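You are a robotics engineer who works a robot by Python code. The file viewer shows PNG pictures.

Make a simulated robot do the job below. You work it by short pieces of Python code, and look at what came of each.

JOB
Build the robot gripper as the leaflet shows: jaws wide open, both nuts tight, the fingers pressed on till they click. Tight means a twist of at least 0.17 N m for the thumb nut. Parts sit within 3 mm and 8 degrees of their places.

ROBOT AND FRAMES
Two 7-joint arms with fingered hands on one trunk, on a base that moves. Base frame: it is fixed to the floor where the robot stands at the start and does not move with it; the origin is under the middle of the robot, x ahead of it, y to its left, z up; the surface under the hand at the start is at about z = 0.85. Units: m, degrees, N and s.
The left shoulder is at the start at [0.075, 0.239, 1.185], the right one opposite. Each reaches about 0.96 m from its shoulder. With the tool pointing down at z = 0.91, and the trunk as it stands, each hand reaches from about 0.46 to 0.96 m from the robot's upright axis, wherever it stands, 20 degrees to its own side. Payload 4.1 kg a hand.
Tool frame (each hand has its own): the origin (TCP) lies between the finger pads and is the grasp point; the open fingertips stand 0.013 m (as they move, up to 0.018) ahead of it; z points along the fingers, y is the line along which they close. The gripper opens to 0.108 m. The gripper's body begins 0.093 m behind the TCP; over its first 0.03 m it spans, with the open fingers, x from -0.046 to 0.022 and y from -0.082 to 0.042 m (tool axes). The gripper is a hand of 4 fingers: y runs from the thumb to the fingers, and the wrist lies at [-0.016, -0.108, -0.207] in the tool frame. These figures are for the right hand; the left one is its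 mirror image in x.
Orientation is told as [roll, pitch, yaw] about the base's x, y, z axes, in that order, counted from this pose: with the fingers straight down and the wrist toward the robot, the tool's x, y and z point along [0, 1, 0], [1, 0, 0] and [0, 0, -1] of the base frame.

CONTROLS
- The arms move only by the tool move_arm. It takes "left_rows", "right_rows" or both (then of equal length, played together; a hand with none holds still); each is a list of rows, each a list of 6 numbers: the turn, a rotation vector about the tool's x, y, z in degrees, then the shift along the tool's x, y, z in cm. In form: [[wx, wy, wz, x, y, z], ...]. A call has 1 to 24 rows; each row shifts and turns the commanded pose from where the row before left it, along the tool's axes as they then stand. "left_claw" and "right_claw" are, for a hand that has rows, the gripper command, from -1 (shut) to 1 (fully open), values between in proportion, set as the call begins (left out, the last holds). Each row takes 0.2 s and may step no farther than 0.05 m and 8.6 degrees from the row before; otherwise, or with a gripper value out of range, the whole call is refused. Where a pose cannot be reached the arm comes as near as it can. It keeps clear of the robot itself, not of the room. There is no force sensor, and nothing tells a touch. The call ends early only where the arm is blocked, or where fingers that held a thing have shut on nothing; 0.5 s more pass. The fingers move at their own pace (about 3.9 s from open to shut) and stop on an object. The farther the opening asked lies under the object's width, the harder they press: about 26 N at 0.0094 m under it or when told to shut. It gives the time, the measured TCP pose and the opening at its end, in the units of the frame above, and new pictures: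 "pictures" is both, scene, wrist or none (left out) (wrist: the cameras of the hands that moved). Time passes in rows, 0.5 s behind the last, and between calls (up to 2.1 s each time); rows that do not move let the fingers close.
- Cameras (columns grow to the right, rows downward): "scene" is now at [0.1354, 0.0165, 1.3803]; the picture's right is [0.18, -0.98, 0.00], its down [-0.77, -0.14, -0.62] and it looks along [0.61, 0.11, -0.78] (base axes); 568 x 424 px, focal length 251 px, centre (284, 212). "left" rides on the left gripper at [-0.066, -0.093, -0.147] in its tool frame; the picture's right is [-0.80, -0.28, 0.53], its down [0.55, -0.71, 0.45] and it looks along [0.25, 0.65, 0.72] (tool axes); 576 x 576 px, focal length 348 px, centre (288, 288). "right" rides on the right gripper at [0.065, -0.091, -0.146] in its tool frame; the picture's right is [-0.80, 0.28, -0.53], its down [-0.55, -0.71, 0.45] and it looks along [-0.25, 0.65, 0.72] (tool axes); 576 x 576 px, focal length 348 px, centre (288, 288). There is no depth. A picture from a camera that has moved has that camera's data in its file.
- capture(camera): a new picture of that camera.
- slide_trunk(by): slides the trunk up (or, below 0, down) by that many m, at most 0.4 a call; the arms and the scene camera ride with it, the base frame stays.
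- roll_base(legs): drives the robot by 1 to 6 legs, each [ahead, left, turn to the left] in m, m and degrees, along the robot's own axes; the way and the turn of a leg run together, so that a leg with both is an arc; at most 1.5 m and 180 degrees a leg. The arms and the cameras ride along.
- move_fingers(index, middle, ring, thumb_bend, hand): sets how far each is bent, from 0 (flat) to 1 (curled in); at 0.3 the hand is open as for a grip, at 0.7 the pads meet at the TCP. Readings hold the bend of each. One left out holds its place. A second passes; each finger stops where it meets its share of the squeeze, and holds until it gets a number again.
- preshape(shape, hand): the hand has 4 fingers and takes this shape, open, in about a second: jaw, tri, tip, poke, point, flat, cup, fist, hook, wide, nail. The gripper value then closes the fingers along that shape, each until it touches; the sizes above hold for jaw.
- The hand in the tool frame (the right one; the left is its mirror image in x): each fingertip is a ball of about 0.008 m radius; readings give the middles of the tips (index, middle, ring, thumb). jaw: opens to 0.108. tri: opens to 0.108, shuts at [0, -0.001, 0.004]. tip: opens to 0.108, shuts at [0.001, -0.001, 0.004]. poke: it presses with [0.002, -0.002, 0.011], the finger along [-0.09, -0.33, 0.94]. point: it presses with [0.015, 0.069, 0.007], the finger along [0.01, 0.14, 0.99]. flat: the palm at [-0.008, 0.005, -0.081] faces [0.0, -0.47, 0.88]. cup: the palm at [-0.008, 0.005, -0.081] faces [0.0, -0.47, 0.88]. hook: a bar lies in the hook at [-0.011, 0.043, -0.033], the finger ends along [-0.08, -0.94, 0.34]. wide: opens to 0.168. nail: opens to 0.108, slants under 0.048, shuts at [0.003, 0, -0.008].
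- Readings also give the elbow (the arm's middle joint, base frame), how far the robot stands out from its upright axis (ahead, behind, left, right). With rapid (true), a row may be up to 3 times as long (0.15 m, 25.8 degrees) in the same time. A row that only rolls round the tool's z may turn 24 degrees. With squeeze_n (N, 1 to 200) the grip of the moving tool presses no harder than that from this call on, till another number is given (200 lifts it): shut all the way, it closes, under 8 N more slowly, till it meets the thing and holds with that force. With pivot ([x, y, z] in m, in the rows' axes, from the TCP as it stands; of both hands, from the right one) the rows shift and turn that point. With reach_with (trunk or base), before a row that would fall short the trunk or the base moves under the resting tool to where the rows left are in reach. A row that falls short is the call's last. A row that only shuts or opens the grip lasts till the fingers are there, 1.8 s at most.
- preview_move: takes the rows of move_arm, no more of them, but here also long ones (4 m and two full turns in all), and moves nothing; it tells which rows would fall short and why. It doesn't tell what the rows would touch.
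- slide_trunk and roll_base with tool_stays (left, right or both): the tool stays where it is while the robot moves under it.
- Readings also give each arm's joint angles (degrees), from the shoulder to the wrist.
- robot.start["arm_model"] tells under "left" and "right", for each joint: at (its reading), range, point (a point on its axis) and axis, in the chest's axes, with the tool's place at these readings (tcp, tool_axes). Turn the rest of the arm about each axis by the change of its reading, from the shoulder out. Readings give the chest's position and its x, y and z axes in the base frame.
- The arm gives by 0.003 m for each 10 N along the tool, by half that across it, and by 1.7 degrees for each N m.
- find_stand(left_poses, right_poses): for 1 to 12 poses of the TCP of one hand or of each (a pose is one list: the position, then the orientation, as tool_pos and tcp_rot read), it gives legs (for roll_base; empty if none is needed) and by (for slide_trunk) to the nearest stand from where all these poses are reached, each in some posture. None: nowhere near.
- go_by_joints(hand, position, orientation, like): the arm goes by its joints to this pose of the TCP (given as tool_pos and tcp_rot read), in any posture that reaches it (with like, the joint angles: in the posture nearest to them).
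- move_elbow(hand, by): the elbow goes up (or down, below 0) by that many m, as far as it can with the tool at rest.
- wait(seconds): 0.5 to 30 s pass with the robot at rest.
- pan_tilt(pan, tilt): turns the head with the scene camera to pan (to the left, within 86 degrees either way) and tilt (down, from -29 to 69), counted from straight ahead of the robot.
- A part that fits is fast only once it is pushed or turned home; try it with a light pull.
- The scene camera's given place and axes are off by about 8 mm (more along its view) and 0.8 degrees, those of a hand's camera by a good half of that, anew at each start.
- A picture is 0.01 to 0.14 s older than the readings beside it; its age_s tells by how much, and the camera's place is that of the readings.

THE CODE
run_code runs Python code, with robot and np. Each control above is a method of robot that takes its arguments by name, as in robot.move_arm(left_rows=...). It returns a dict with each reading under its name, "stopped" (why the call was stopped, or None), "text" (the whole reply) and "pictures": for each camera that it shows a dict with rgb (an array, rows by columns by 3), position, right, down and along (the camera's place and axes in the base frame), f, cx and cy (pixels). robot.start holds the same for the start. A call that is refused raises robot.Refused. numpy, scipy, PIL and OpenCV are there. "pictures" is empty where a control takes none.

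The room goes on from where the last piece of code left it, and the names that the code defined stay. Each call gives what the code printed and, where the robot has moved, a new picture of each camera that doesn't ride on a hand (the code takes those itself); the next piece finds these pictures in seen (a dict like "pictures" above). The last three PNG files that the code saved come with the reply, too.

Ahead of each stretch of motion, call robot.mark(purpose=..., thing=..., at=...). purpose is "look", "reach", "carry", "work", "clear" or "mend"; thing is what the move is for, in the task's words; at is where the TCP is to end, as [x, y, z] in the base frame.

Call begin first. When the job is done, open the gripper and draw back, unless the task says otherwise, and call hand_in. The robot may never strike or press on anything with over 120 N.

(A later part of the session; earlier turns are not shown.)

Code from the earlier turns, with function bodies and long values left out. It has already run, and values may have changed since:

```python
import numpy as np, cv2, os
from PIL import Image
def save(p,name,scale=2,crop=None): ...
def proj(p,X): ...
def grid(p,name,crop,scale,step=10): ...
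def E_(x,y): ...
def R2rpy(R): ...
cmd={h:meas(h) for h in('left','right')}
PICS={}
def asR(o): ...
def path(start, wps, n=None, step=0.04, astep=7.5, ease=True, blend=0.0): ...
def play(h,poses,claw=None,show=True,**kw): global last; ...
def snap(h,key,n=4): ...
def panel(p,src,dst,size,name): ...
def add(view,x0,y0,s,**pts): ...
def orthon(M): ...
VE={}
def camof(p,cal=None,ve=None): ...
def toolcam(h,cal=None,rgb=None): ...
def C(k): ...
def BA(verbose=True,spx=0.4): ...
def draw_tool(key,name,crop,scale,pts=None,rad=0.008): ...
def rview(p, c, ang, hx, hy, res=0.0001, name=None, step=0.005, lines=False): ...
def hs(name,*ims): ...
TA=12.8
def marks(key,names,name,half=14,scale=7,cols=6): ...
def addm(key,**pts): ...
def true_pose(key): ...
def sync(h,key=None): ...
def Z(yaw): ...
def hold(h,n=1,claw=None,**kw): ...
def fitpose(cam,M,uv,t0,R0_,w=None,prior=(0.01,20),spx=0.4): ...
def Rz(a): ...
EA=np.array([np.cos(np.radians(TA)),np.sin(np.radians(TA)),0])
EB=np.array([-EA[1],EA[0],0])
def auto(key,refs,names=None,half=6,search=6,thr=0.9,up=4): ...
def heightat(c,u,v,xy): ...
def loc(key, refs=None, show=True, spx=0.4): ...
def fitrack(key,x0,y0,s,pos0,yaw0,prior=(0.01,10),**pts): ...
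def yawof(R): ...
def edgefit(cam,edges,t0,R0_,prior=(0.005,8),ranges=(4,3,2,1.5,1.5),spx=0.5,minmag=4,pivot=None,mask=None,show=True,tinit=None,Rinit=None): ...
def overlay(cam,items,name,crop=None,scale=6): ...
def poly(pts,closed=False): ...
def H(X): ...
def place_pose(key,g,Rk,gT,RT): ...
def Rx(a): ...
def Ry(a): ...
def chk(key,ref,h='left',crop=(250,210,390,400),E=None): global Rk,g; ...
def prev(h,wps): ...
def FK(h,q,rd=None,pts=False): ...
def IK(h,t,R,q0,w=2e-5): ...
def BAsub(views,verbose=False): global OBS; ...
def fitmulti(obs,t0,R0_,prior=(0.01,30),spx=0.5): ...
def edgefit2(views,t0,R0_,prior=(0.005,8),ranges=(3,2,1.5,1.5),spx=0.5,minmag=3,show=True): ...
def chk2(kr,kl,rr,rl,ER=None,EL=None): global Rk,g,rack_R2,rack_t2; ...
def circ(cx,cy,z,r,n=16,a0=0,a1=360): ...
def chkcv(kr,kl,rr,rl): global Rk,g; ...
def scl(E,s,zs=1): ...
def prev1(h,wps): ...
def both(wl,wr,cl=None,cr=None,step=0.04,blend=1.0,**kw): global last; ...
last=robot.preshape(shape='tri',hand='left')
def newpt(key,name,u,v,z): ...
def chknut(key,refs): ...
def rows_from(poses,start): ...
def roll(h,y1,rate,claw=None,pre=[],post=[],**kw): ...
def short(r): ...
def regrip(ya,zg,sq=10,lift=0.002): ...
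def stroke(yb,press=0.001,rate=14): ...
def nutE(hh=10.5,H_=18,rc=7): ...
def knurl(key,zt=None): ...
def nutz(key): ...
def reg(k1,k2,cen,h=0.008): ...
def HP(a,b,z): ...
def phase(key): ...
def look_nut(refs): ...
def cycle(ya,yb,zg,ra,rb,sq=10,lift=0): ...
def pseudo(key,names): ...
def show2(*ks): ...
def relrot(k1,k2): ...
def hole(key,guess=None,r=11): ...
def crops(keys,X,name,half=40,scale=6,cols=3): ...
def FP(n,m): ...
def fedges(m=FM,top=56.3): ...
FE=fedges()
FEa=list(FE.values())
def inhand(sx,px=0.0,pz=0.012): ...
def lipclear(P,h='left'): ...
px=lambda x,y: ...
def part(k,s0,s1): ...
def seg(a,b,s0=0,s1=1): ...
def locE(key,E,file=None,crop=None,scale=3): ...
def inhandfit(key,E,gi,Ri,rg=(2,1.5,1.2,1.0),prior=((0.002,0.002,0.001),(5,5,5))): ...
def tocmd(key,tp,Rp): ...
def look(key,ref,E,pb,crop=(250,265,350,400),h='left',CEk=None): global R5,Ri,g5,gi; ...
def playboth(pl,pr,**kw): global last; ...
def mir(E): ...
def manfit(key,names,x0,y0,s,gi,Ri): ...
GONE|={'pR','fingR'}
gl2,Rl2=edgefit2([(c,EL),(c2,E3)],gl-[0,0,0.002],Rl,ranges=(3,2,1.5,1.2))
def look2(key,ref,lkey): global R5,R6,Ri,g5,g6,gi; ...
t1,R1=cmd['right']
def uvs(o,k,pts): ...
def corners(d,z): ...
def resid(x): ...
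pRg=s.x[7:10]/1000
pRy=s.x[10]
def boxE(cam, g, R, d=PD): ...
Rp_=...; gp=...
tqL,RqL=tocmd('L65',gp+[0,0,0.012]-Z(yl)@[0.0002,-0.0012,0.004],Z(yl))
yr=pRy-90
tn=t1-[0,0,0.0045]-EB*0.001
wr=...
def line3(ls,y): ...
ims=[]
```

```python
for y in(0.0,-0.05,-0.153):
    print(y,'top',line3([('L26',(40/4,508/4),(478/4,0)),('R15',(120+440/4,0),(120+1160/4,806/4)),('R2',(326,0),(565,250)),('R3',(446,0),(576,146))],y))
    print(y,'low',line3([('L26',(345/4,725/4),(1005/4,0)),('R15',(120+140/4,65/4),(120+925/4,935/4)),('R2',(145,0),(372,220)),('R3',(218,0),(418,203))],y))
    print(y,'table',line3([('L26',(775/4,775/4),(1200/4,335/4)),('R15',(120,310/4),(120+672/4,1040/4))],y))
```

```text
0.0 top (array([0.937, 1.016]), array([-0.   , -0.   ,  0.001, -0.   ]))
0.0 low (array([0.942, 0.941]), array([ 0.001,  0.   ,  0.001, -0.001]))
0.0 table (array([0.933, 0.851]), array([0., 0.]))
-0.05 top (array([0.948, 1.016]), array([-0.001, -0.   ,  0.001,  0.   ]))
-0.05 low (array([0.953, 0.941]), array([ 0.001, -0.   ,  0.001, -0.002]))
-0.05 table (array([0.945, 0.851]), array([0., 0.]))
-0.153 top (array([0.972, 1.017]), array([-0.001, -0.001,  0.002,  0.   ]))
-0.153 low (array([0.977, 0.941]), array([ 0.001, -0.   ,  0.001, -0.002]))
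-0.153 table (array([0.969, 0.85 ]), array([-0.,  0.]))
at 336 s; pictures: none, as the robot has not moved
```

```python
robot.mark(purpose='clear',thing='right white finger',at=[float(x) for x in wr[0][0]])
play('right',[(tn,R1)],show=False)
play('right',[(tn,R1)]*2,claw=2*0.034/0.108-1)
assert last['right_finger_gap']>0.028 and last['right_fingertips'][1][1]>0.021
robot.mark(purpose='reach',thing='the two red pads',at=[float(pRg[0]),float(pRg[1]),0.866])
n=17
pr=path(cmd['right'],wr,n,blend=0.7,step=0.03)
pl=[cmd['left']]*8+path(cmd['left'],[(tqL,RqL)],9)
playboth(pl,pr,left_claw=2*0.029/0.108-1)
snap('left','L66',8);snap('right','R28',8);loc('L66');loc('R28')
c=C('L66');a=overlay(c,[(list(boxE(c,gp,Rp_).values()),gp,Rp_)],'b.png',(240,300,330,390),7)
c=C('R28');b=overlay(c,[(list(boxE(c,pRg,Rz(pRy)).values()),pRg,Rz(pRy))],'b.png',(200,330,290,420),7);hs('b.png',a,b)
hs('a.png',PICS['L66']['rgb'],PICS['R28']['rgb'])
```

```text
t=338.0 stopped=None
 right pos [0.6441, 0.247, 0.9333] rot [-1.1, -1.7, 3.3] gap 0.0346 q [81.1, -0.9, -74.0, 74.9, 37.6, -87.4, 87.8] err(mm) [1.4 1.3 0.9]
   tips [[0.0092, 0.0251, 0.0046], [-0.0103, 0.0251, 0.0044], [-0.0271, -0.0072, -0.0599], [-0.0018, -0.025, 0.003]] elbow [0.4435, -0.1066, 1.1138]
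 chest [0.0047, 0.0034, 1.1845]
t=342.8 stopped=None
 left pos [0.5819, 0.4529, 0.8656] rot [0.1, 0.2, -71.3] gap 0.0270 q [74.3, 84.0, -94.7, 90.9, 140.4, -47.2, -75.8] err(mm) [0.3 0.4 1.2]
   tips [[-0.0098, 0.0221, 0.0051], [0.0087, 0.0216, 0.0034], [0.0263, -0.0077, -0.0586], [0.0005, -0.022, 0.0027]] elbow [0.2624, 0.5742, 1.2524]
 right pos [0.9008, -0.1514, 0.9159] rot [-0.3, 0.1, 26.3] gap 0.0344 q [77.0, 25.4, -61.1, 39.9, 75.1, -51.4, 1.3] err(mm) [0.8 1.5 0.9]
   tips [[0.0092, 0.0251, 0.0046], [-0.0103, 0.0251, 0.0044], [-0.0271, -0.0072, -0.0599], [-0.0018, -0.025, 0.003]] elbow [0.4681, -0.2829, 1.1425]
 chest [0.006, 0.0019, 1.1837]
L66 pose [0.5822 0.4521 0.8643] [  0.18   0.11 -71.42] minus cmd [ 0.6 -0.4 -0. ] n 0 max 0.0
R28 pose [ 0.8988 -0.1519  0.9165] [-0.39  0.19 26.25] minus cmd [-1.2  1.1  1.5] n 0 max 0.0
at 343 s; pictures: scene, b.png, a.png
```

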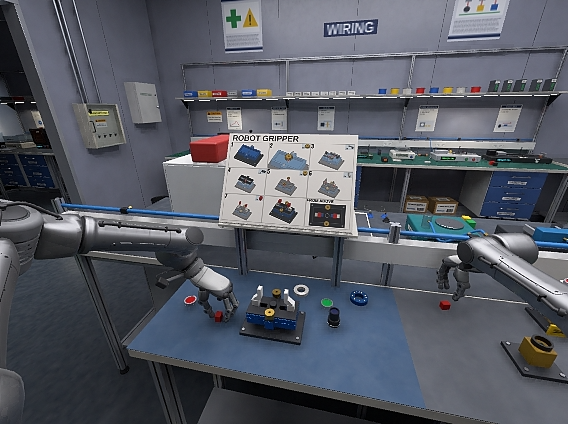

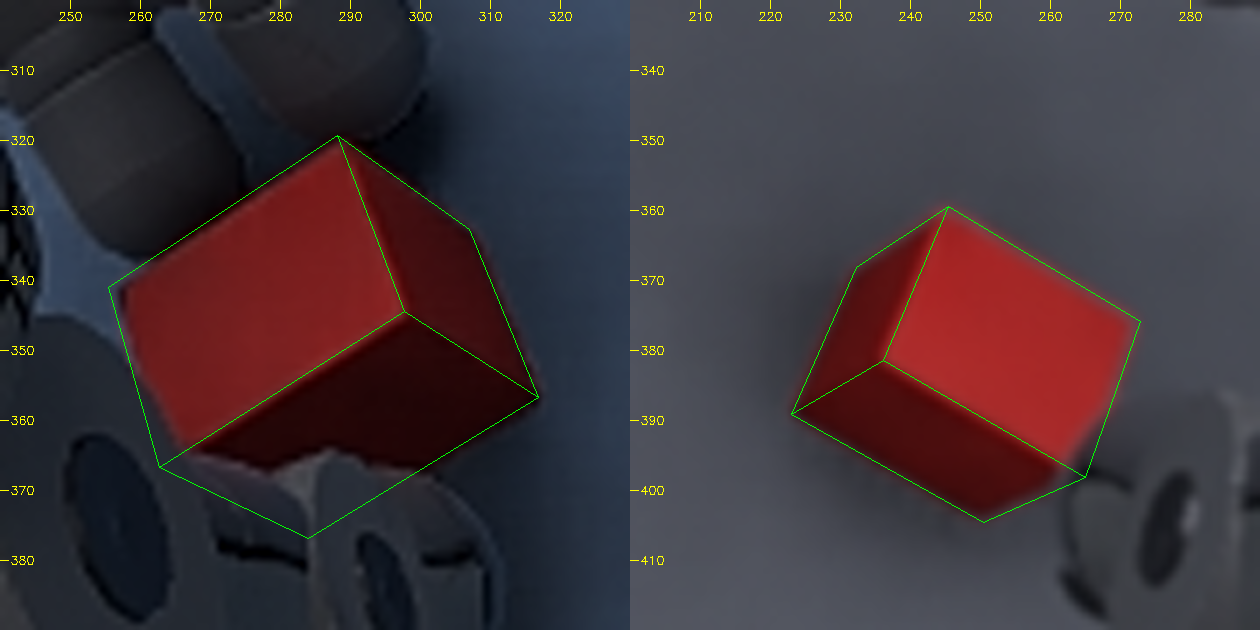

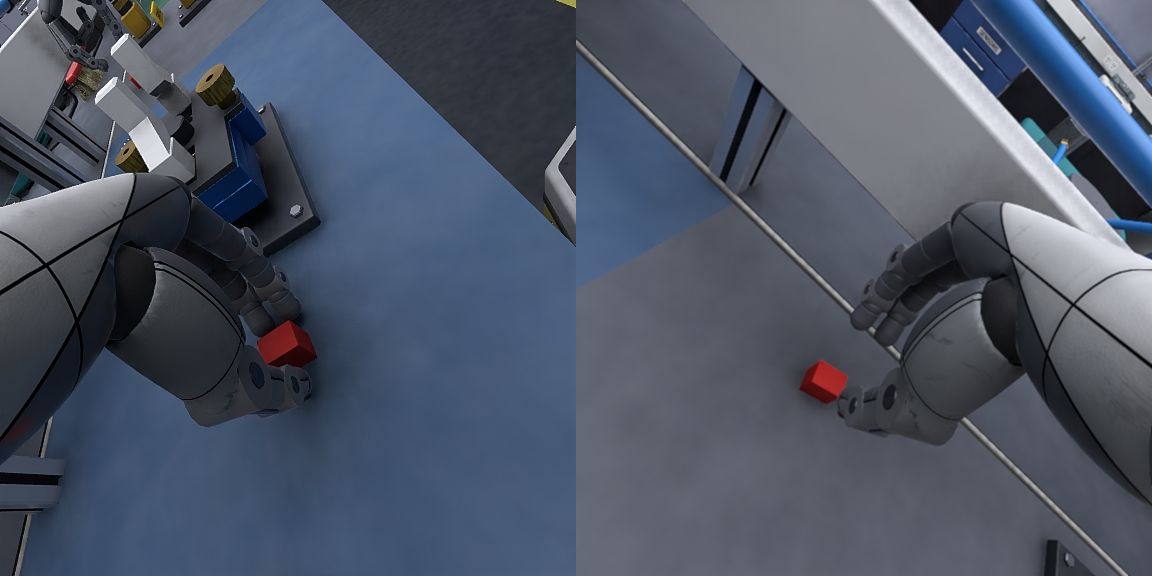

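```python
tqR,RqR=tocmd('R28',pRg+[0,0,0.012]-Z(yr)@[0.0,-0.0012,0.004],Z(yr));print(tqR,R2rpy(RqR))
pr=path(cmd['right'],[(tqR,RqR)],6)
playboth([cmd['left']]*6,pr,left_claw=-1,right_claw=2*0.028/0.108-1,squeeze_n=12)
snap('left','L67',8);snap('right','R29',8);loc('L67');loc('R29')
c=C('L67');a=overlay(c,[(list(boxE(c,gp,Rp_).values()),gp,Rp_)],'b.png',(240,300,330,390),7)
c=C('R29');b=overlay(c,[(list(boxE(c,pRg,Rz(pRy)).values()),pRg,Rz(pRy))],'b.png',(240,310,330,400),7);hs('b.png',a,b)
```

```text
[ 0.9023 -0.1535  0.865 ] [ 0.3911 -0.1912 26.2818]
t=344.5 stopped=None
 left pos [0.5817, 0.4531, 0.8658] rot [0.1, 0.2, -71.3] gap 0.0108 q [75.9, 84.0, -96.6, 91.0, 141.4, -47.0, -76.3] err(mm) [0.1 0.6 1.4]
   tips [[-0.0096, 0.0124, 0.0046], [0.0102, 0.0136, 0.0042], [0.0271, -0.0091, -0.066], [0.0002, -0.0145, 0.003]] elbow [0.2628, 0.5744, 1.2528]
 right pos [0.9061, -0.1524, 0.8671] rot [0.3, -0.4, 26.3] gap 0.0276 q [79.5, 16.3, -65.5, 18.6, 88.9, -45.6, -14.1] err(mm) [3.8 1.1 2.1]
   tips [[0.0098, 0.021, 0.0036], [-0.0099, 0.0215, 0.0046], [-0.0267, -0.0073, -0.0598], [-0.0014, -0.0231, 0.0028]] elbow [0.4699, -0.2181, 1.1364]
 chest [0.0048, 0.001, 1.183]
L67 pose [0.582  0.4522 0.8646] [  0.15   0.06 -71.39] minus cmd [ 0.4 -0.3  0.2] n 0 max 0.0
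R29 pose [ 0.9035 -0.1527  0.8688] [ 0.32 -0.27 26.29] minus cmd [1.2 0.7 3.8] n 0 max 0.0
at 344 s; pictures: scene, b.png
```

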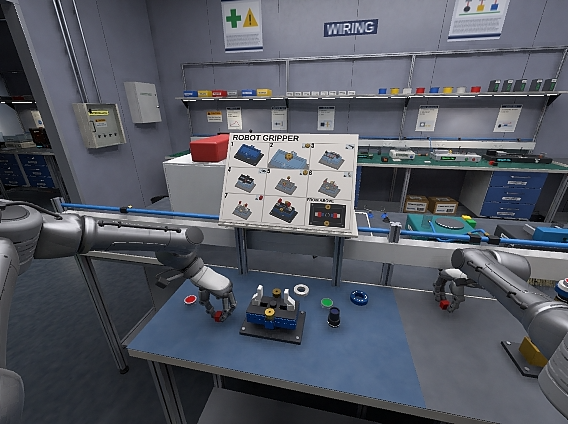

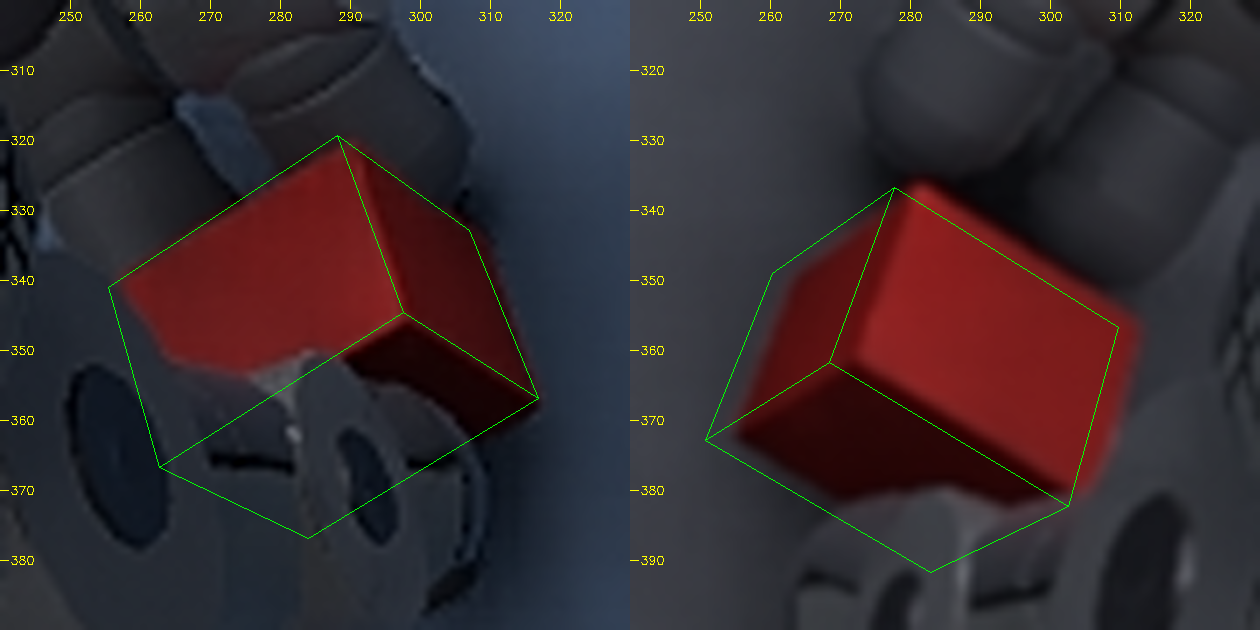

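```python
def cut(E,cam,g,R,ok,n=12):
    out=[]
    for a,b in E:
        ss=np.linspace(0,1,41);m=np.array([ok(*proj(cam,g+R@(a+(b-a)*s))) for s in ss])
        if m.sum()>6: i=np.where(m)[0];out.append((a+(b-a)*ss[i[0]],a+(b-a)*ss[i[-1]]))
    return out
from matplotlib.path import Path as MP
```

```text
Traceback (most recent call last):
  File "code130", line 7, in <module>
    from matplotlib.path import Path as MP
ModuleNotFoundError: No module named 'matplotlib'
at 344 s; pictures: none, as the robot has not moved
```

```python
def outside(pg):
    pg=np.array(pg,np.float32);return lambda u,v:cv2.pointPolygonTest(pg,(float(u),float(v)),True)<-1.5
okL=outside([(240,335),(253,337),(264,351),(275,353),(285,349),(293,355),(302,356),(310,363),(312,390),(240,390)])
okR0=outside([(262,400),(270,381),(285,379),(297,382),(306,380),(312,365),(330,355),(330,400)])
t,R=true_pose('L67');tc=toolcam('left',rgb=PICS['L67']['rgb'])
pgL=R.T@(gp-t);pRL=R.T@Rp_
EPL=cut(boxE(tc,pgL,pRL).values(),tc,pgL,pRL,okL)
pgL,pRL,G_,R_=inhandfit('L67',EPL,pgL+[0,0,0.0004],pRL,prior=((0.002,0.002,0.0004),(2,2,5)))
a=overlay(tc,[(EPL,pgL,pRL)],'b.png',(240,300,330,390),7)
t,R=true_pose('R29');tc=toolcam('right',rgb=PICS['R29']['rgb'])
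pgR=R.T@(pRg+[0,0,0.003]-t);pRR=R.T@Rz(pRy)
EPR=cut(boxE(tc,pgR,pRR).values(),tc,pgR,pRR,okR0)
pgR,pRR,G_,R_=inhandfit('R29',EPR,pgR,pRR,rg=(3,2,1.5,1.2),prior=((0.002,0.002,0.0015),(0.3,0.3,2)))
b=overlay(tc,[(EPR,pgR,pRR)],'b.png',(240,310,330,400),7);hs('b.png',a,b)
print(((np.array(last['right_fingertips'])-pgR)@pRR*1000).round(1));print(((np.array(last['left_fingertips'])-pgL)@pRL*1000).round(1))
save(PICS['L67'],'a.png',5,(20,0,280,190))
```

```text
edgefit [-0.0002 -0.0016  0.0155] [-179.21    0.05    2.83] sd [0.15 0.3  0.36] [0.52 0.27 0.35] n 81 85 med 0.1 dpivot [-0.4 -0.3 -0.1]
part [-13.6 163.2] z 0.8491 tilt to a,b [-0.2 -0.9] yaw 15.8
edgefit [-0.0001 -0.0028  0.0167] [-179.92   -0.79   -0.12] sd [0.2  0.32 0.5 ] [0.22 0.21 0.31] n 113 113 med 0.11 dpivot [-1.4  0.5  1.4]
part [ 163.5 -500.3] z 0.8521 tilt to a,b [-0.3  0.4] yaw 116.4
[[  9.7 -23.8  13.2]
 [-10.  -24.3  12. ]
 [-27.6   4.7  76.1]
 [ -1.4  20.3  13.8]]
[[ -8.7 -14.3  11.1]
 [ 11.1 -14.6  11.5]
 [ 27.    9.9  81.4]
 [ -0.2  13.   12.3]]
at 344 s; pictures: b.png, a.png
```

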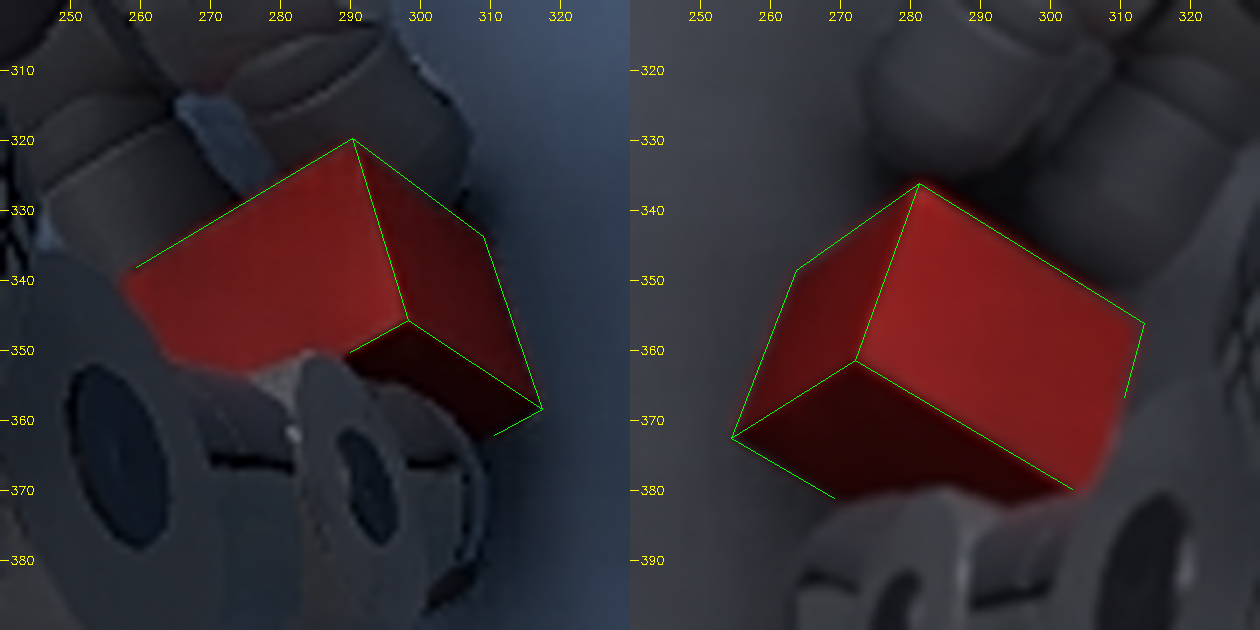

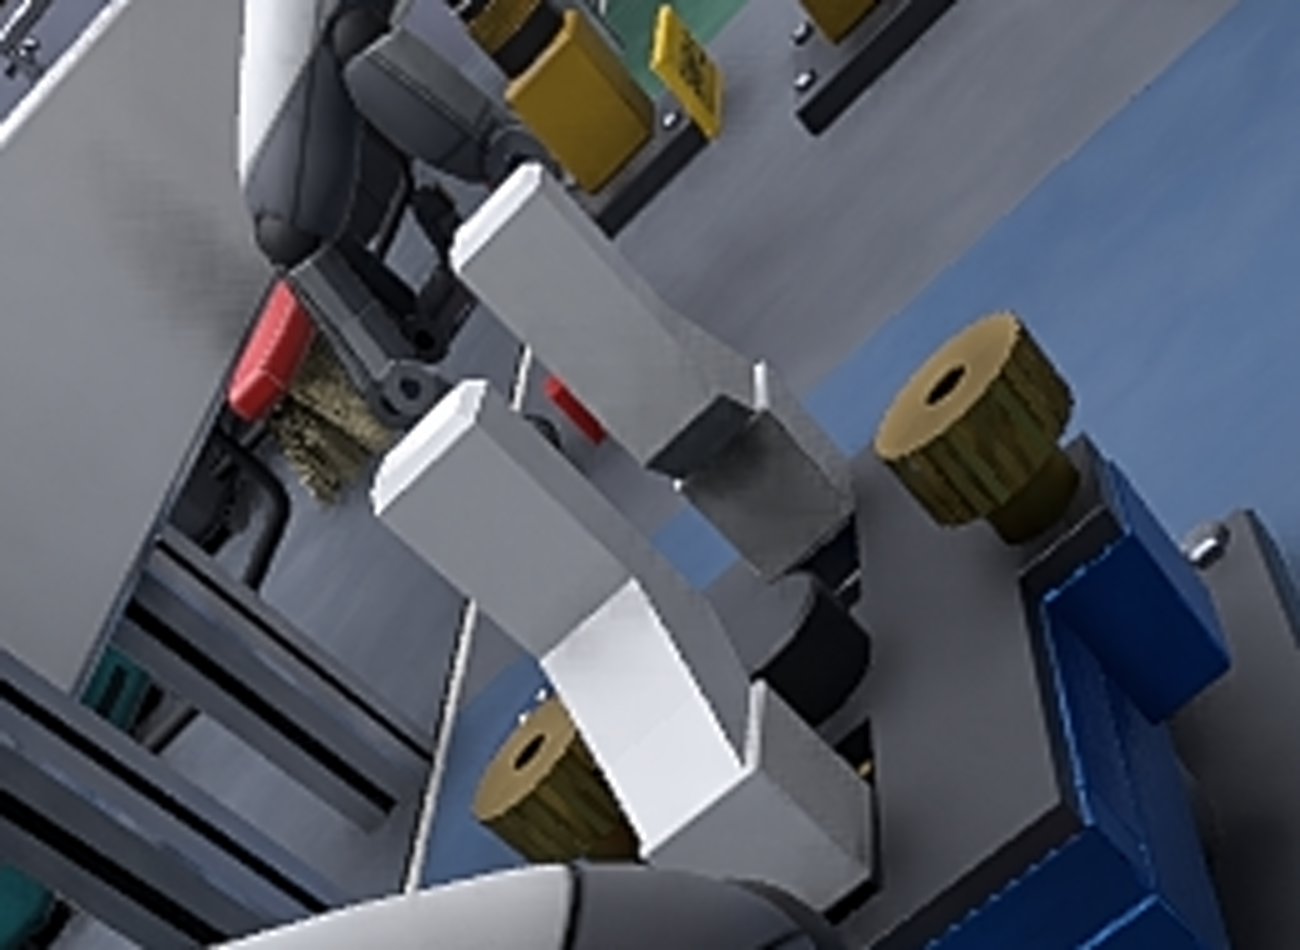

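```python
tipL=HP(0.4,37.3,0.973);RPL=Rz(TA-2.2)
tp,Rp=place_pose('L67',*[(lambda t,R:t+R@pgL)(*true_pose('L67')),true_pose('L67')[1]@pRL],tipL+[0,0,0.008],RPL);print(tp,R2rpy(Rp))
t0,R0c=cmd['left']
wl=[(t0+[0.002,-0.004,0.05],R0c),(tp+EB*0.055-EA*0.005+[0,0,0.012],Rp),(tp+EB*0.008+[0,0,0.010],Rp),(tp,Rp)]
pl=[(t0+[0,0,0.004],R0c)]+path((t0+[0,0,0.004],R0c),wl,17,step=0.02,blend=1.0)
t0r=tqR-RqR[:,1]*0.001
waitR=np.array([0.68,0.08,0.995])
wr=[(t0r+[-0.008,0,0.035],RqR),((0.78,-0.08,0.97),Z(45)),(waitR,Z(72))]
pr=[(t0r,RqR)]*5+[(t0r+[0,0,0.004],RqR)]+path((t0r+[0,0,0.004],RqR),wr,12,step=0.035,blend=1.0)
print(lipclear(pl),lipclear(pr,'right'));print([tuple(H(t).round(0)) for t,R in pl[-9:]])
robot.mark(purpose='carry',thing='left red pad (right hand: the other pad)',at=[float(x) for x in tp-[0,0,0.025]])
playboth(pl,pr,right_claw=-1)
snap('left','L68',8);snap('right','R30',8)
GONE|={'padLa','padLb','padLc','padLd','padR'}
t,R=loc('L68',['N121','L60','N141']);loc('R30',['R24','R8'])
save(PICS['L68'],'a.png',2);save(PICS['R30'],'c.png',2)
pgL,pRL,G_,R_=inhandfit('L68',EPL,pgL,pRL,rg=(3,2,1.5,1.2),prior=((0.002,0.002,0.0004),(3,3,5)))
overlay(C('L68'),[(EPL,G_,R_),(FEa,gl2,Rl2)],'b.png',(250,305,380,445),7);
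```

```text
[0.6235 0.3328 0.9965] [ -0.0888  -0.7913 -76.5651]
[0.104 0.104 0.104 0.103 0.103 0.101 0.099 0.096 0.094 0.092 0.09  0.088 0.086 0.084 0.083 0.082 0.08  0.08 ] [0.028 0.028 0.028 0.028 0.028 0.024 0.01  0.004 0.016 0.015 0.018 0.031 0.043 0.054 0.065 0.076 0.087 0.093]
[(np.float64(-8.0), np.float64(116.0), np.float64(64.0)), (np.float64(-6.0), np.float64(108.0), np.float64(76.0)), (np.float64(-6.0), np.float64(100.0), np.float64(86.0)), (np.float64(-4.0), np.float64(90.0), np.float64(94.0)), (np.float64(-3.0), np.float64(79.0), np.float64(98.0)), (np.float64(-2.0), np.float64(66.0), np.float64(99.0)), (np.float64(-0.0), np.float64(53.0), np.float64(97.0)), (np.float64(1.0), np.float64(40.0), np.float64(93.0)), (np.float64(1.0), np.float64(36.0), np.float64(88.0))]
t=349.4 stopped=None
 left pos [0.6221, 0.3324, 0.9962] rot [0.2, -0.4, -76.8] gap 0.0101 q [91.5, 79.9, -94.2, 98.1, 135.9, -52.4, -57.5] err(mm) [-1.4 -0.4 -0.3]
   tips [[-0.0103, 0.0107, 0.0045], [0.0092, 0.0133, 0.0046], [0.027, -0.0042, -0.071], [-0.0005, -0.0159, 0.004]] elbow [0.2931, 0.5432, 1.3045]
 right pos [0.6807, 0.0821, 0.9955] rot [-0.1, 0.0, 71.8] gap 0.0124 q [80.9, 31.7, -65.9, 89.9, 84.7, -58.0, 1.3] err(mm) [0.7 2.1 0.5]
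   tips [[0.0091, 0.0143, 0.0038], [-0.01, 0.0127, 0.0041], [-0.027, -0.0048, -0.0703], [-0.0004, -0.014, 0.0025]] elbow [0.4703, -0.311, 1.1755]
 chest [0.0049, 0.0015, 1.1837]
L68 {'boltNL': (0.6, 1.3, 0.96), 'boltFL': (0.3, 1.4, 0.96), 's-7_17': (0.4, 1.0, 0.98), 'nutN': (0.7, 1.0, 0.98), 'cNR': (1.3, 0.5, 0.91), 'boltNR': (0.3, 0.7, 0.94)}
L68 pose [0.623  0.332  0.9974] [  0.28  -0.4  -76.78] minus cmd [-0.5 -0.7  0.9] n 6 max 0.9
R30 {'boltNR': (1.5, 1.0, 0.95), 'boltNL': (0.7, 2.1, 0.93), 'red': (1.1, 1.2, 0.99)}
R30 pose [0.6788 0.0825 0.9961] [ 0.06  0.08 71.75] minus cmd [-1.2  2.5  1.1] n 3 max 1.1
edgefit [-0.0001 -0.0023  0.0155] [-177.94    1.29    2.87] sd [0.15 0.29 0.36] [0.53 0.26 0.34] n 82 85 med 0.09 dpivot [ 0.1 -0.7 -0.1]
part [-0.  37.5] z 0.982 tilt to a,b [-1.7 -1.6] yaw 10.4
at 349 s; pictures: scene, a.png, c.png, b.png
```

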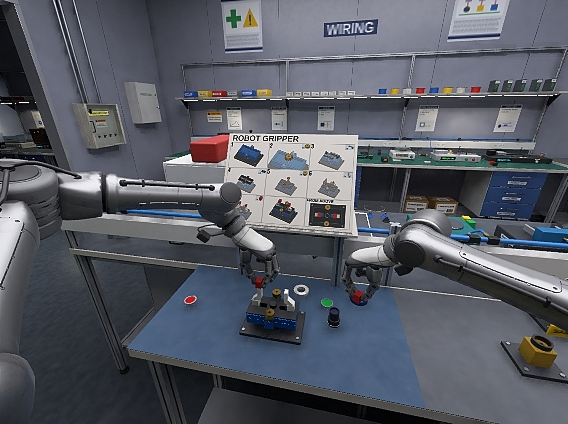

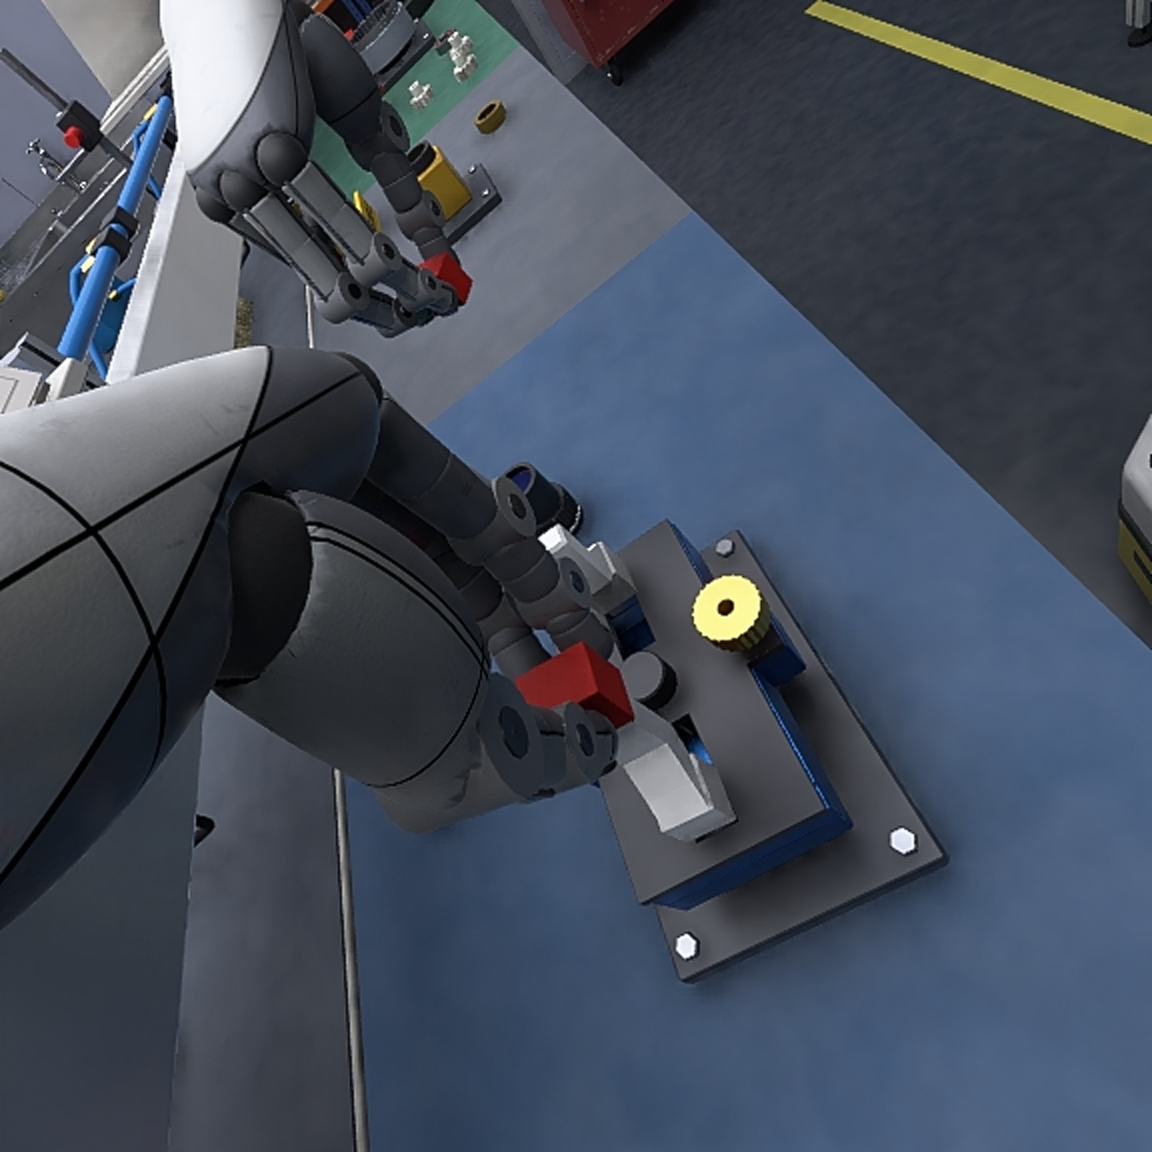

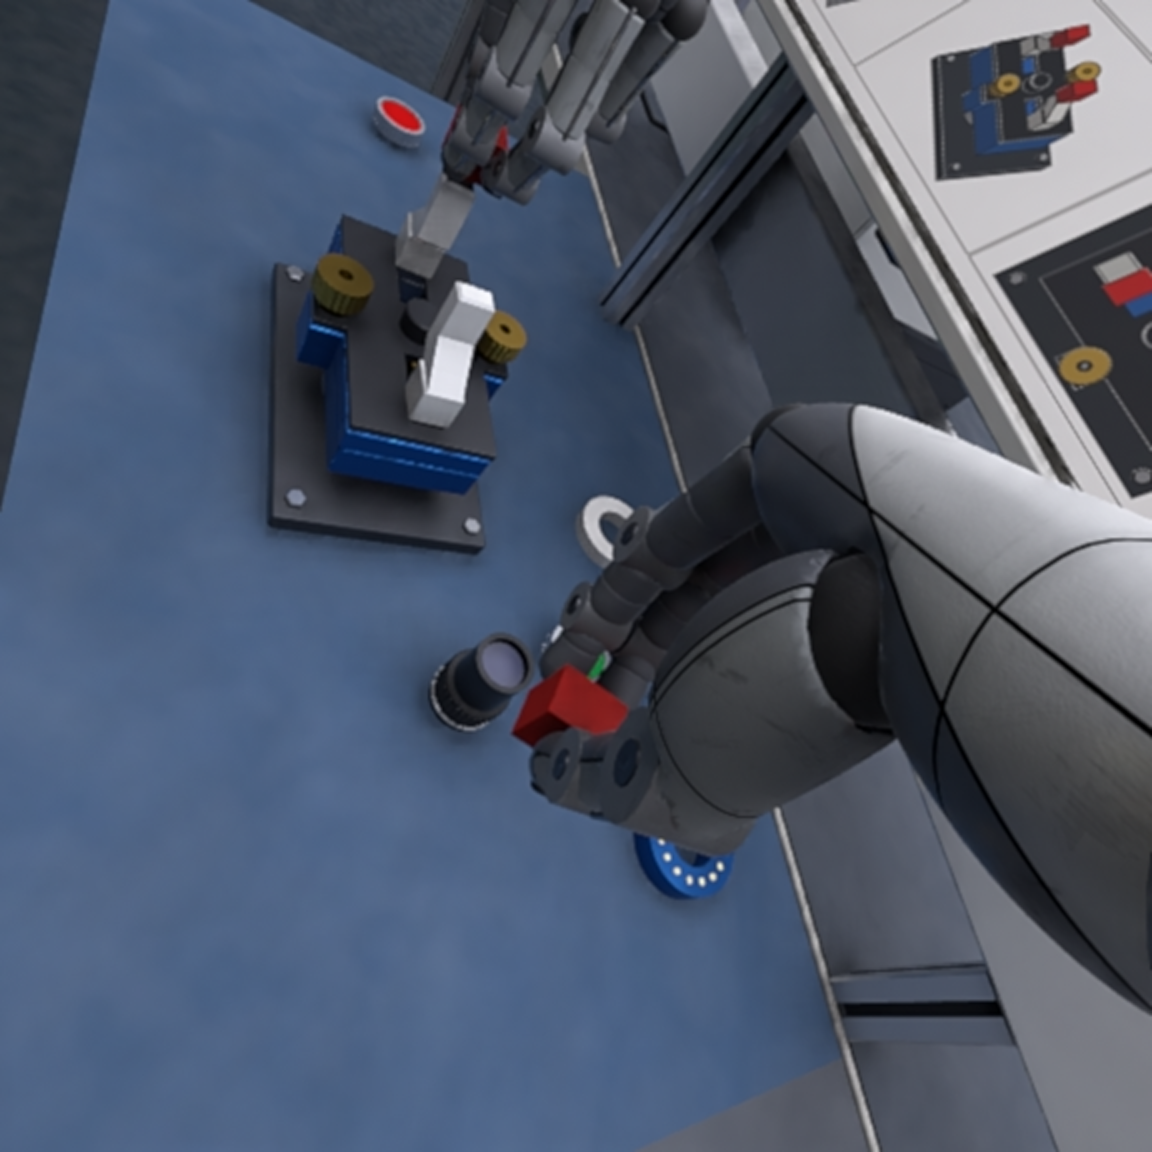

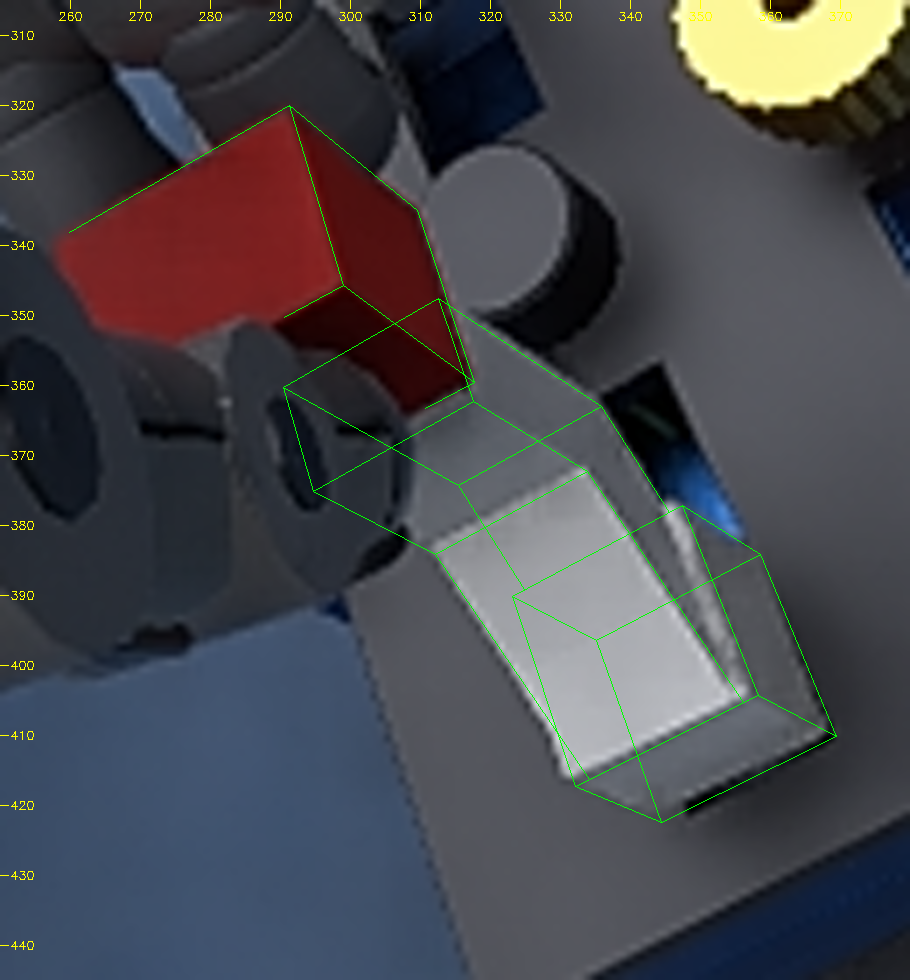

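```python
CEL2=[seg('cNL','cFL',0.05,0.95),seg('cFL','cFR',0,0.3),seg('cNR','cFR',0,0.4),seg('cNL','cNR',0.02,0.35),seg('cNL','cNR',0.75,0.98),seg('s-7_17','s-7_59',0.05,0.4),seg('s-7_-17','s-7_-58',0.05,0.45),seg('s-7_-17','s8_-17',0.1,0.9)]
CER2=[seg('cNR','cFR',0.05,0.95),seg('cFR','cFL',0,0.28),seg('cNL','cFL',0,0.35),seg('cNL','cNR',0.02,0.2),seg('cNL','cNR',0.65,0.98)]
v68=VE['L68'].copy();v30=VE['R30'].copy()
locE('L68',CEL2,'a.png',(290,250,440,460),4);locE('R30',CER2,'c.png',(140,90,270,250),6)
c=C('L68');c2=C('R30')
EF1=[FE[k] for k in['bk','bs-','bs+','bt','bb','fbbb-','bbbt+','fs-','ftfb-']]+[part('fu-',0.2,1)]
EF2=[FE[k] for k in['fu+','fb','ftfb+','fk','bbbt-']]+[part('bu-',0,0.8)]
gl3,Rl3=edgefit2([(c,EF1),(c2,EF2)],gl2,Rl2,prior=(0.001,1.5),ranges=(2,1.5,1.2));print(H(gl3),'tip',H(gl3+Rl3@[0.013,0,0.056]),np.degrees([Rl3[:,2]@EA,Rl3[:,2]@EB]).round(1))
print('earlier tip',H(gl2+Rl2@[0.013,0,0.056]))
pgL,pRL,G_,R_=inhandfit('L68',EPL,pgL,pRL,rg=(1.2,),prior=((0.002,0.002,0.0004),(3,3,5)))
a=overlay(c,[(EPL,G_,R_),(EF1,gl3,Rl3)],'b.png',(255,310,375,430),6)
b=overlay(c2,[(list(boxE(c2,G_,R_).values()),G_,R_),(EF2,gl3,Rl3)],'b.png',(185,48,275,138),8);hs('b.png',a,b)
```

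```text
edgefit [0.6309 0.298  0.9092] [-0.34 -0.03  0.22] sd [0.09 0.09 0.21] [0.1  0.14 0.06] n 184 201 med 0.12 dpivot [0.1 0.4 0.6]
L68 pose [0.6231 0.3311 0.997 ] [  0.33  -0.06 -76.99] minus cmd [-0.4 -1.6  0.5]
edgefit [0.6314 0.2947 0.9103] [0.39 0.27 0.14] sd [0.14 0.44 0.43] [0.12 0.13 0.11] n 102 105 med 0.15 dpivot [ 0.6 -3.   1.8]
R30 pose [0.6773 0.0859 0.996 ] [-0.31  0.37 71.61] minus cmd [-2.7  5.9  1. ]
edgefit [0.6205 0.3467 0.9188] [ -0.     0.43 -81.  ] sd [0.1  0.1  0.18] [0.2  0.18 0.29] n [(141, 144), (47, 59)] med 0.13
[ 0.8 50.2 10.2] tip [-0.1 36.8 66.1] [-0.  -0.4]
earlier tip [ 1.2 36.8 64. ]
edgefit [-0.0001 -0.0024  0.0154] [-177.88    1.28    2.87] sd [0.15 0.29 0.36] [0.53 0.27 0.34] n 82 85 med 0.09 dpivot [-0.  -0.1 -0.1]
part [-0.1 36.7] z 0.9816 tilt to a,b [-1.7 -2. ] yaw 10.1
at 349 s; pictures: a.png, c.png, b.png
```

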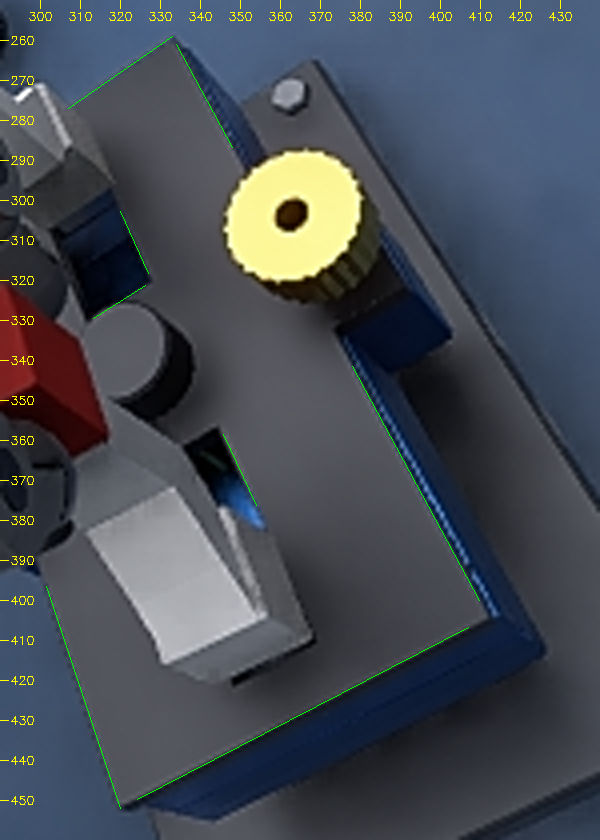

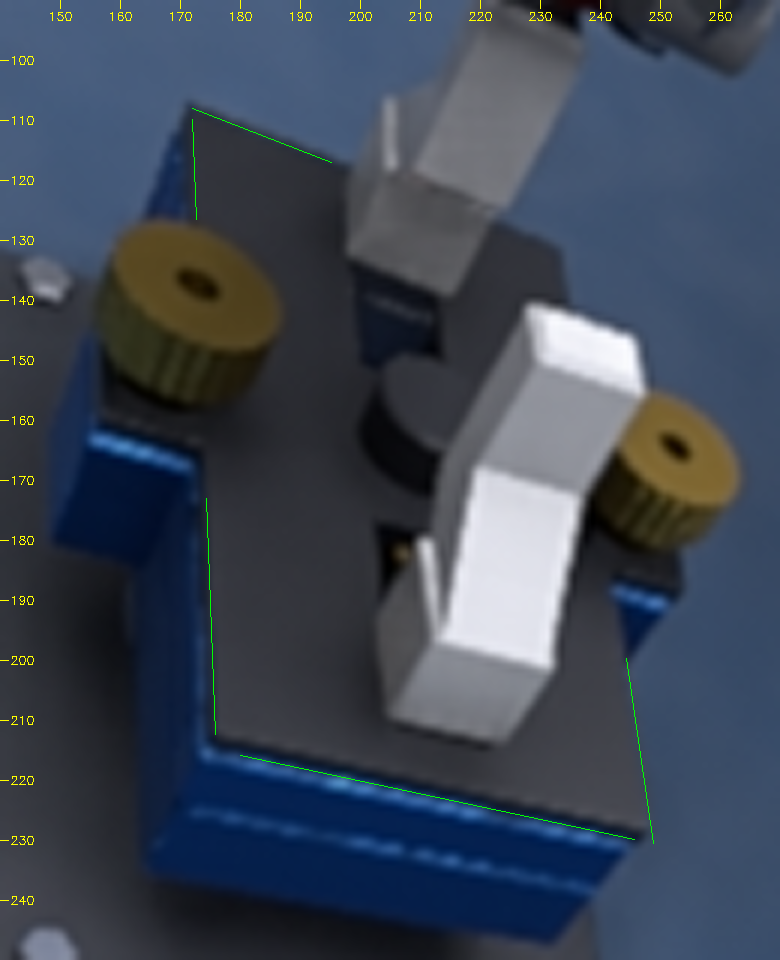

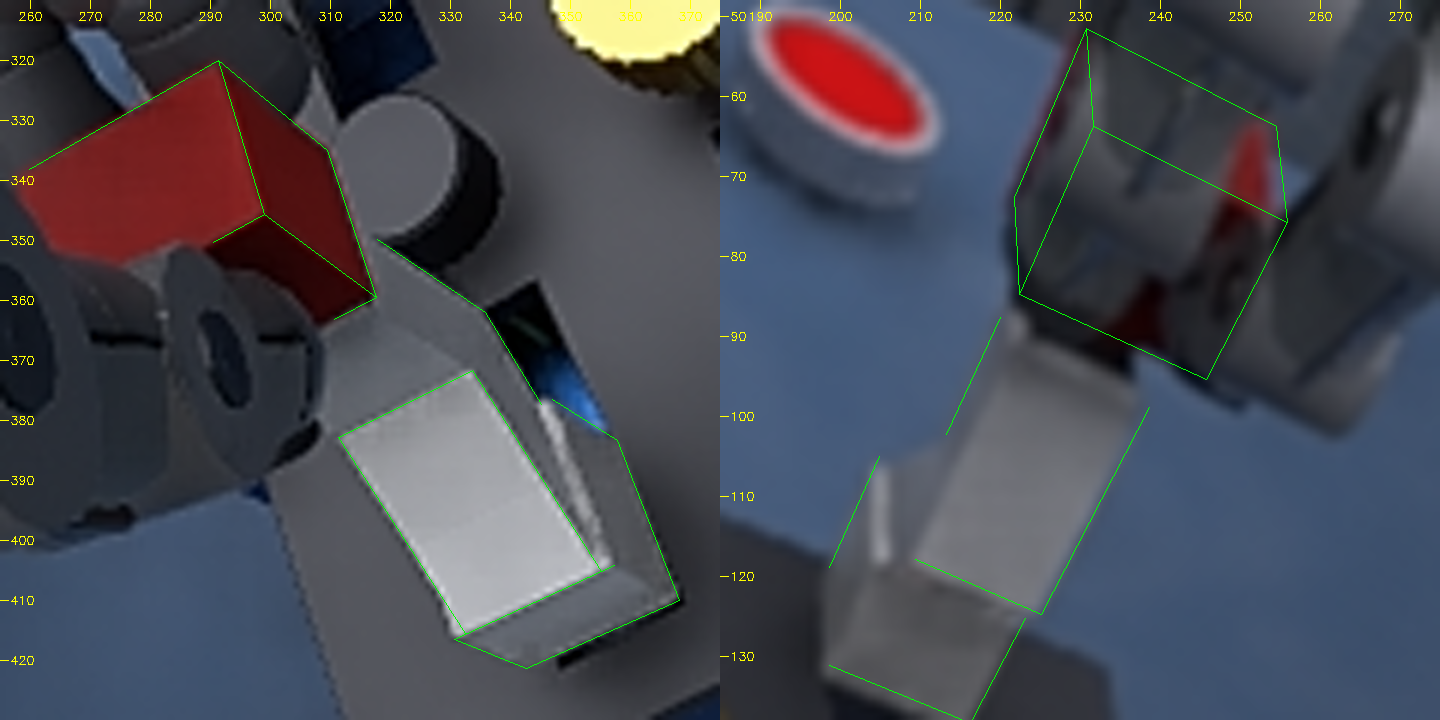

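```python
VE['R30']=v30;c2=C('R30')
gl3,Rl3=edgefit(c,EF1,np.r_[gl2[:2],0.917],Rz(-80),prior=((0.002,0.002,0.0001),(0.3,0.3,2)),ranges=(2,1.5,1.2));print(H(gl3),'tip',H(gl3+Rl3@[0.013,0,0.056]))
EF2=[FE[k] for k in['fu+','fu-','fb','ftfb+','fk','bbbt-','fc']]
gl4,Rl4=edgefit(c2,EF2,gl3,Rl3,prior=((0.002,0.0003,0.002),(0.3,0.3,0.5)),ranges=(3,2,1.5,1.2),minmag=2);print(H(gl4),'tip',H(gl4+Rl4@[0.013,0,0.056]))
dv=gl4-gl3
a=overlay(c,[(EPL,G_,R_),(EF1,gl3,Rl3)],'b.png',(255,310,375,430),6)
b=overlay(c2,[(list(boxE(c2,G_,R_).values()),G_+dv,R_),(EF2,gl4,Rl4)],'b.png',(185,48,275,138),8);hs('b.png',a,b)
```

```text
edgefit [0.6211 0.3462 0.917 ] [ -0.15   0.6  -80.87] sd [0.08 0.08 0.1 ] [0.18 0.18 0.31] n 140 143 med 0.1 dpivot [ 0.7 -1.   0. ]
[ 1.3 49.5  8.5] tip [ 0.6 36.  64.3]
edgefit [0.6211 0.3463 0.9165] [ -0.14   1.06 -80.97] sd [0.14 0.29 0.29] [0.25 0.22 0.38] n 66 78 med 0.1 dpivot [-0.   0.1 -0.5]
[ 1.3 49.6  7.9] tip [ 0.5 35.6 63.7]
at 349 s; pictures: b.png
```

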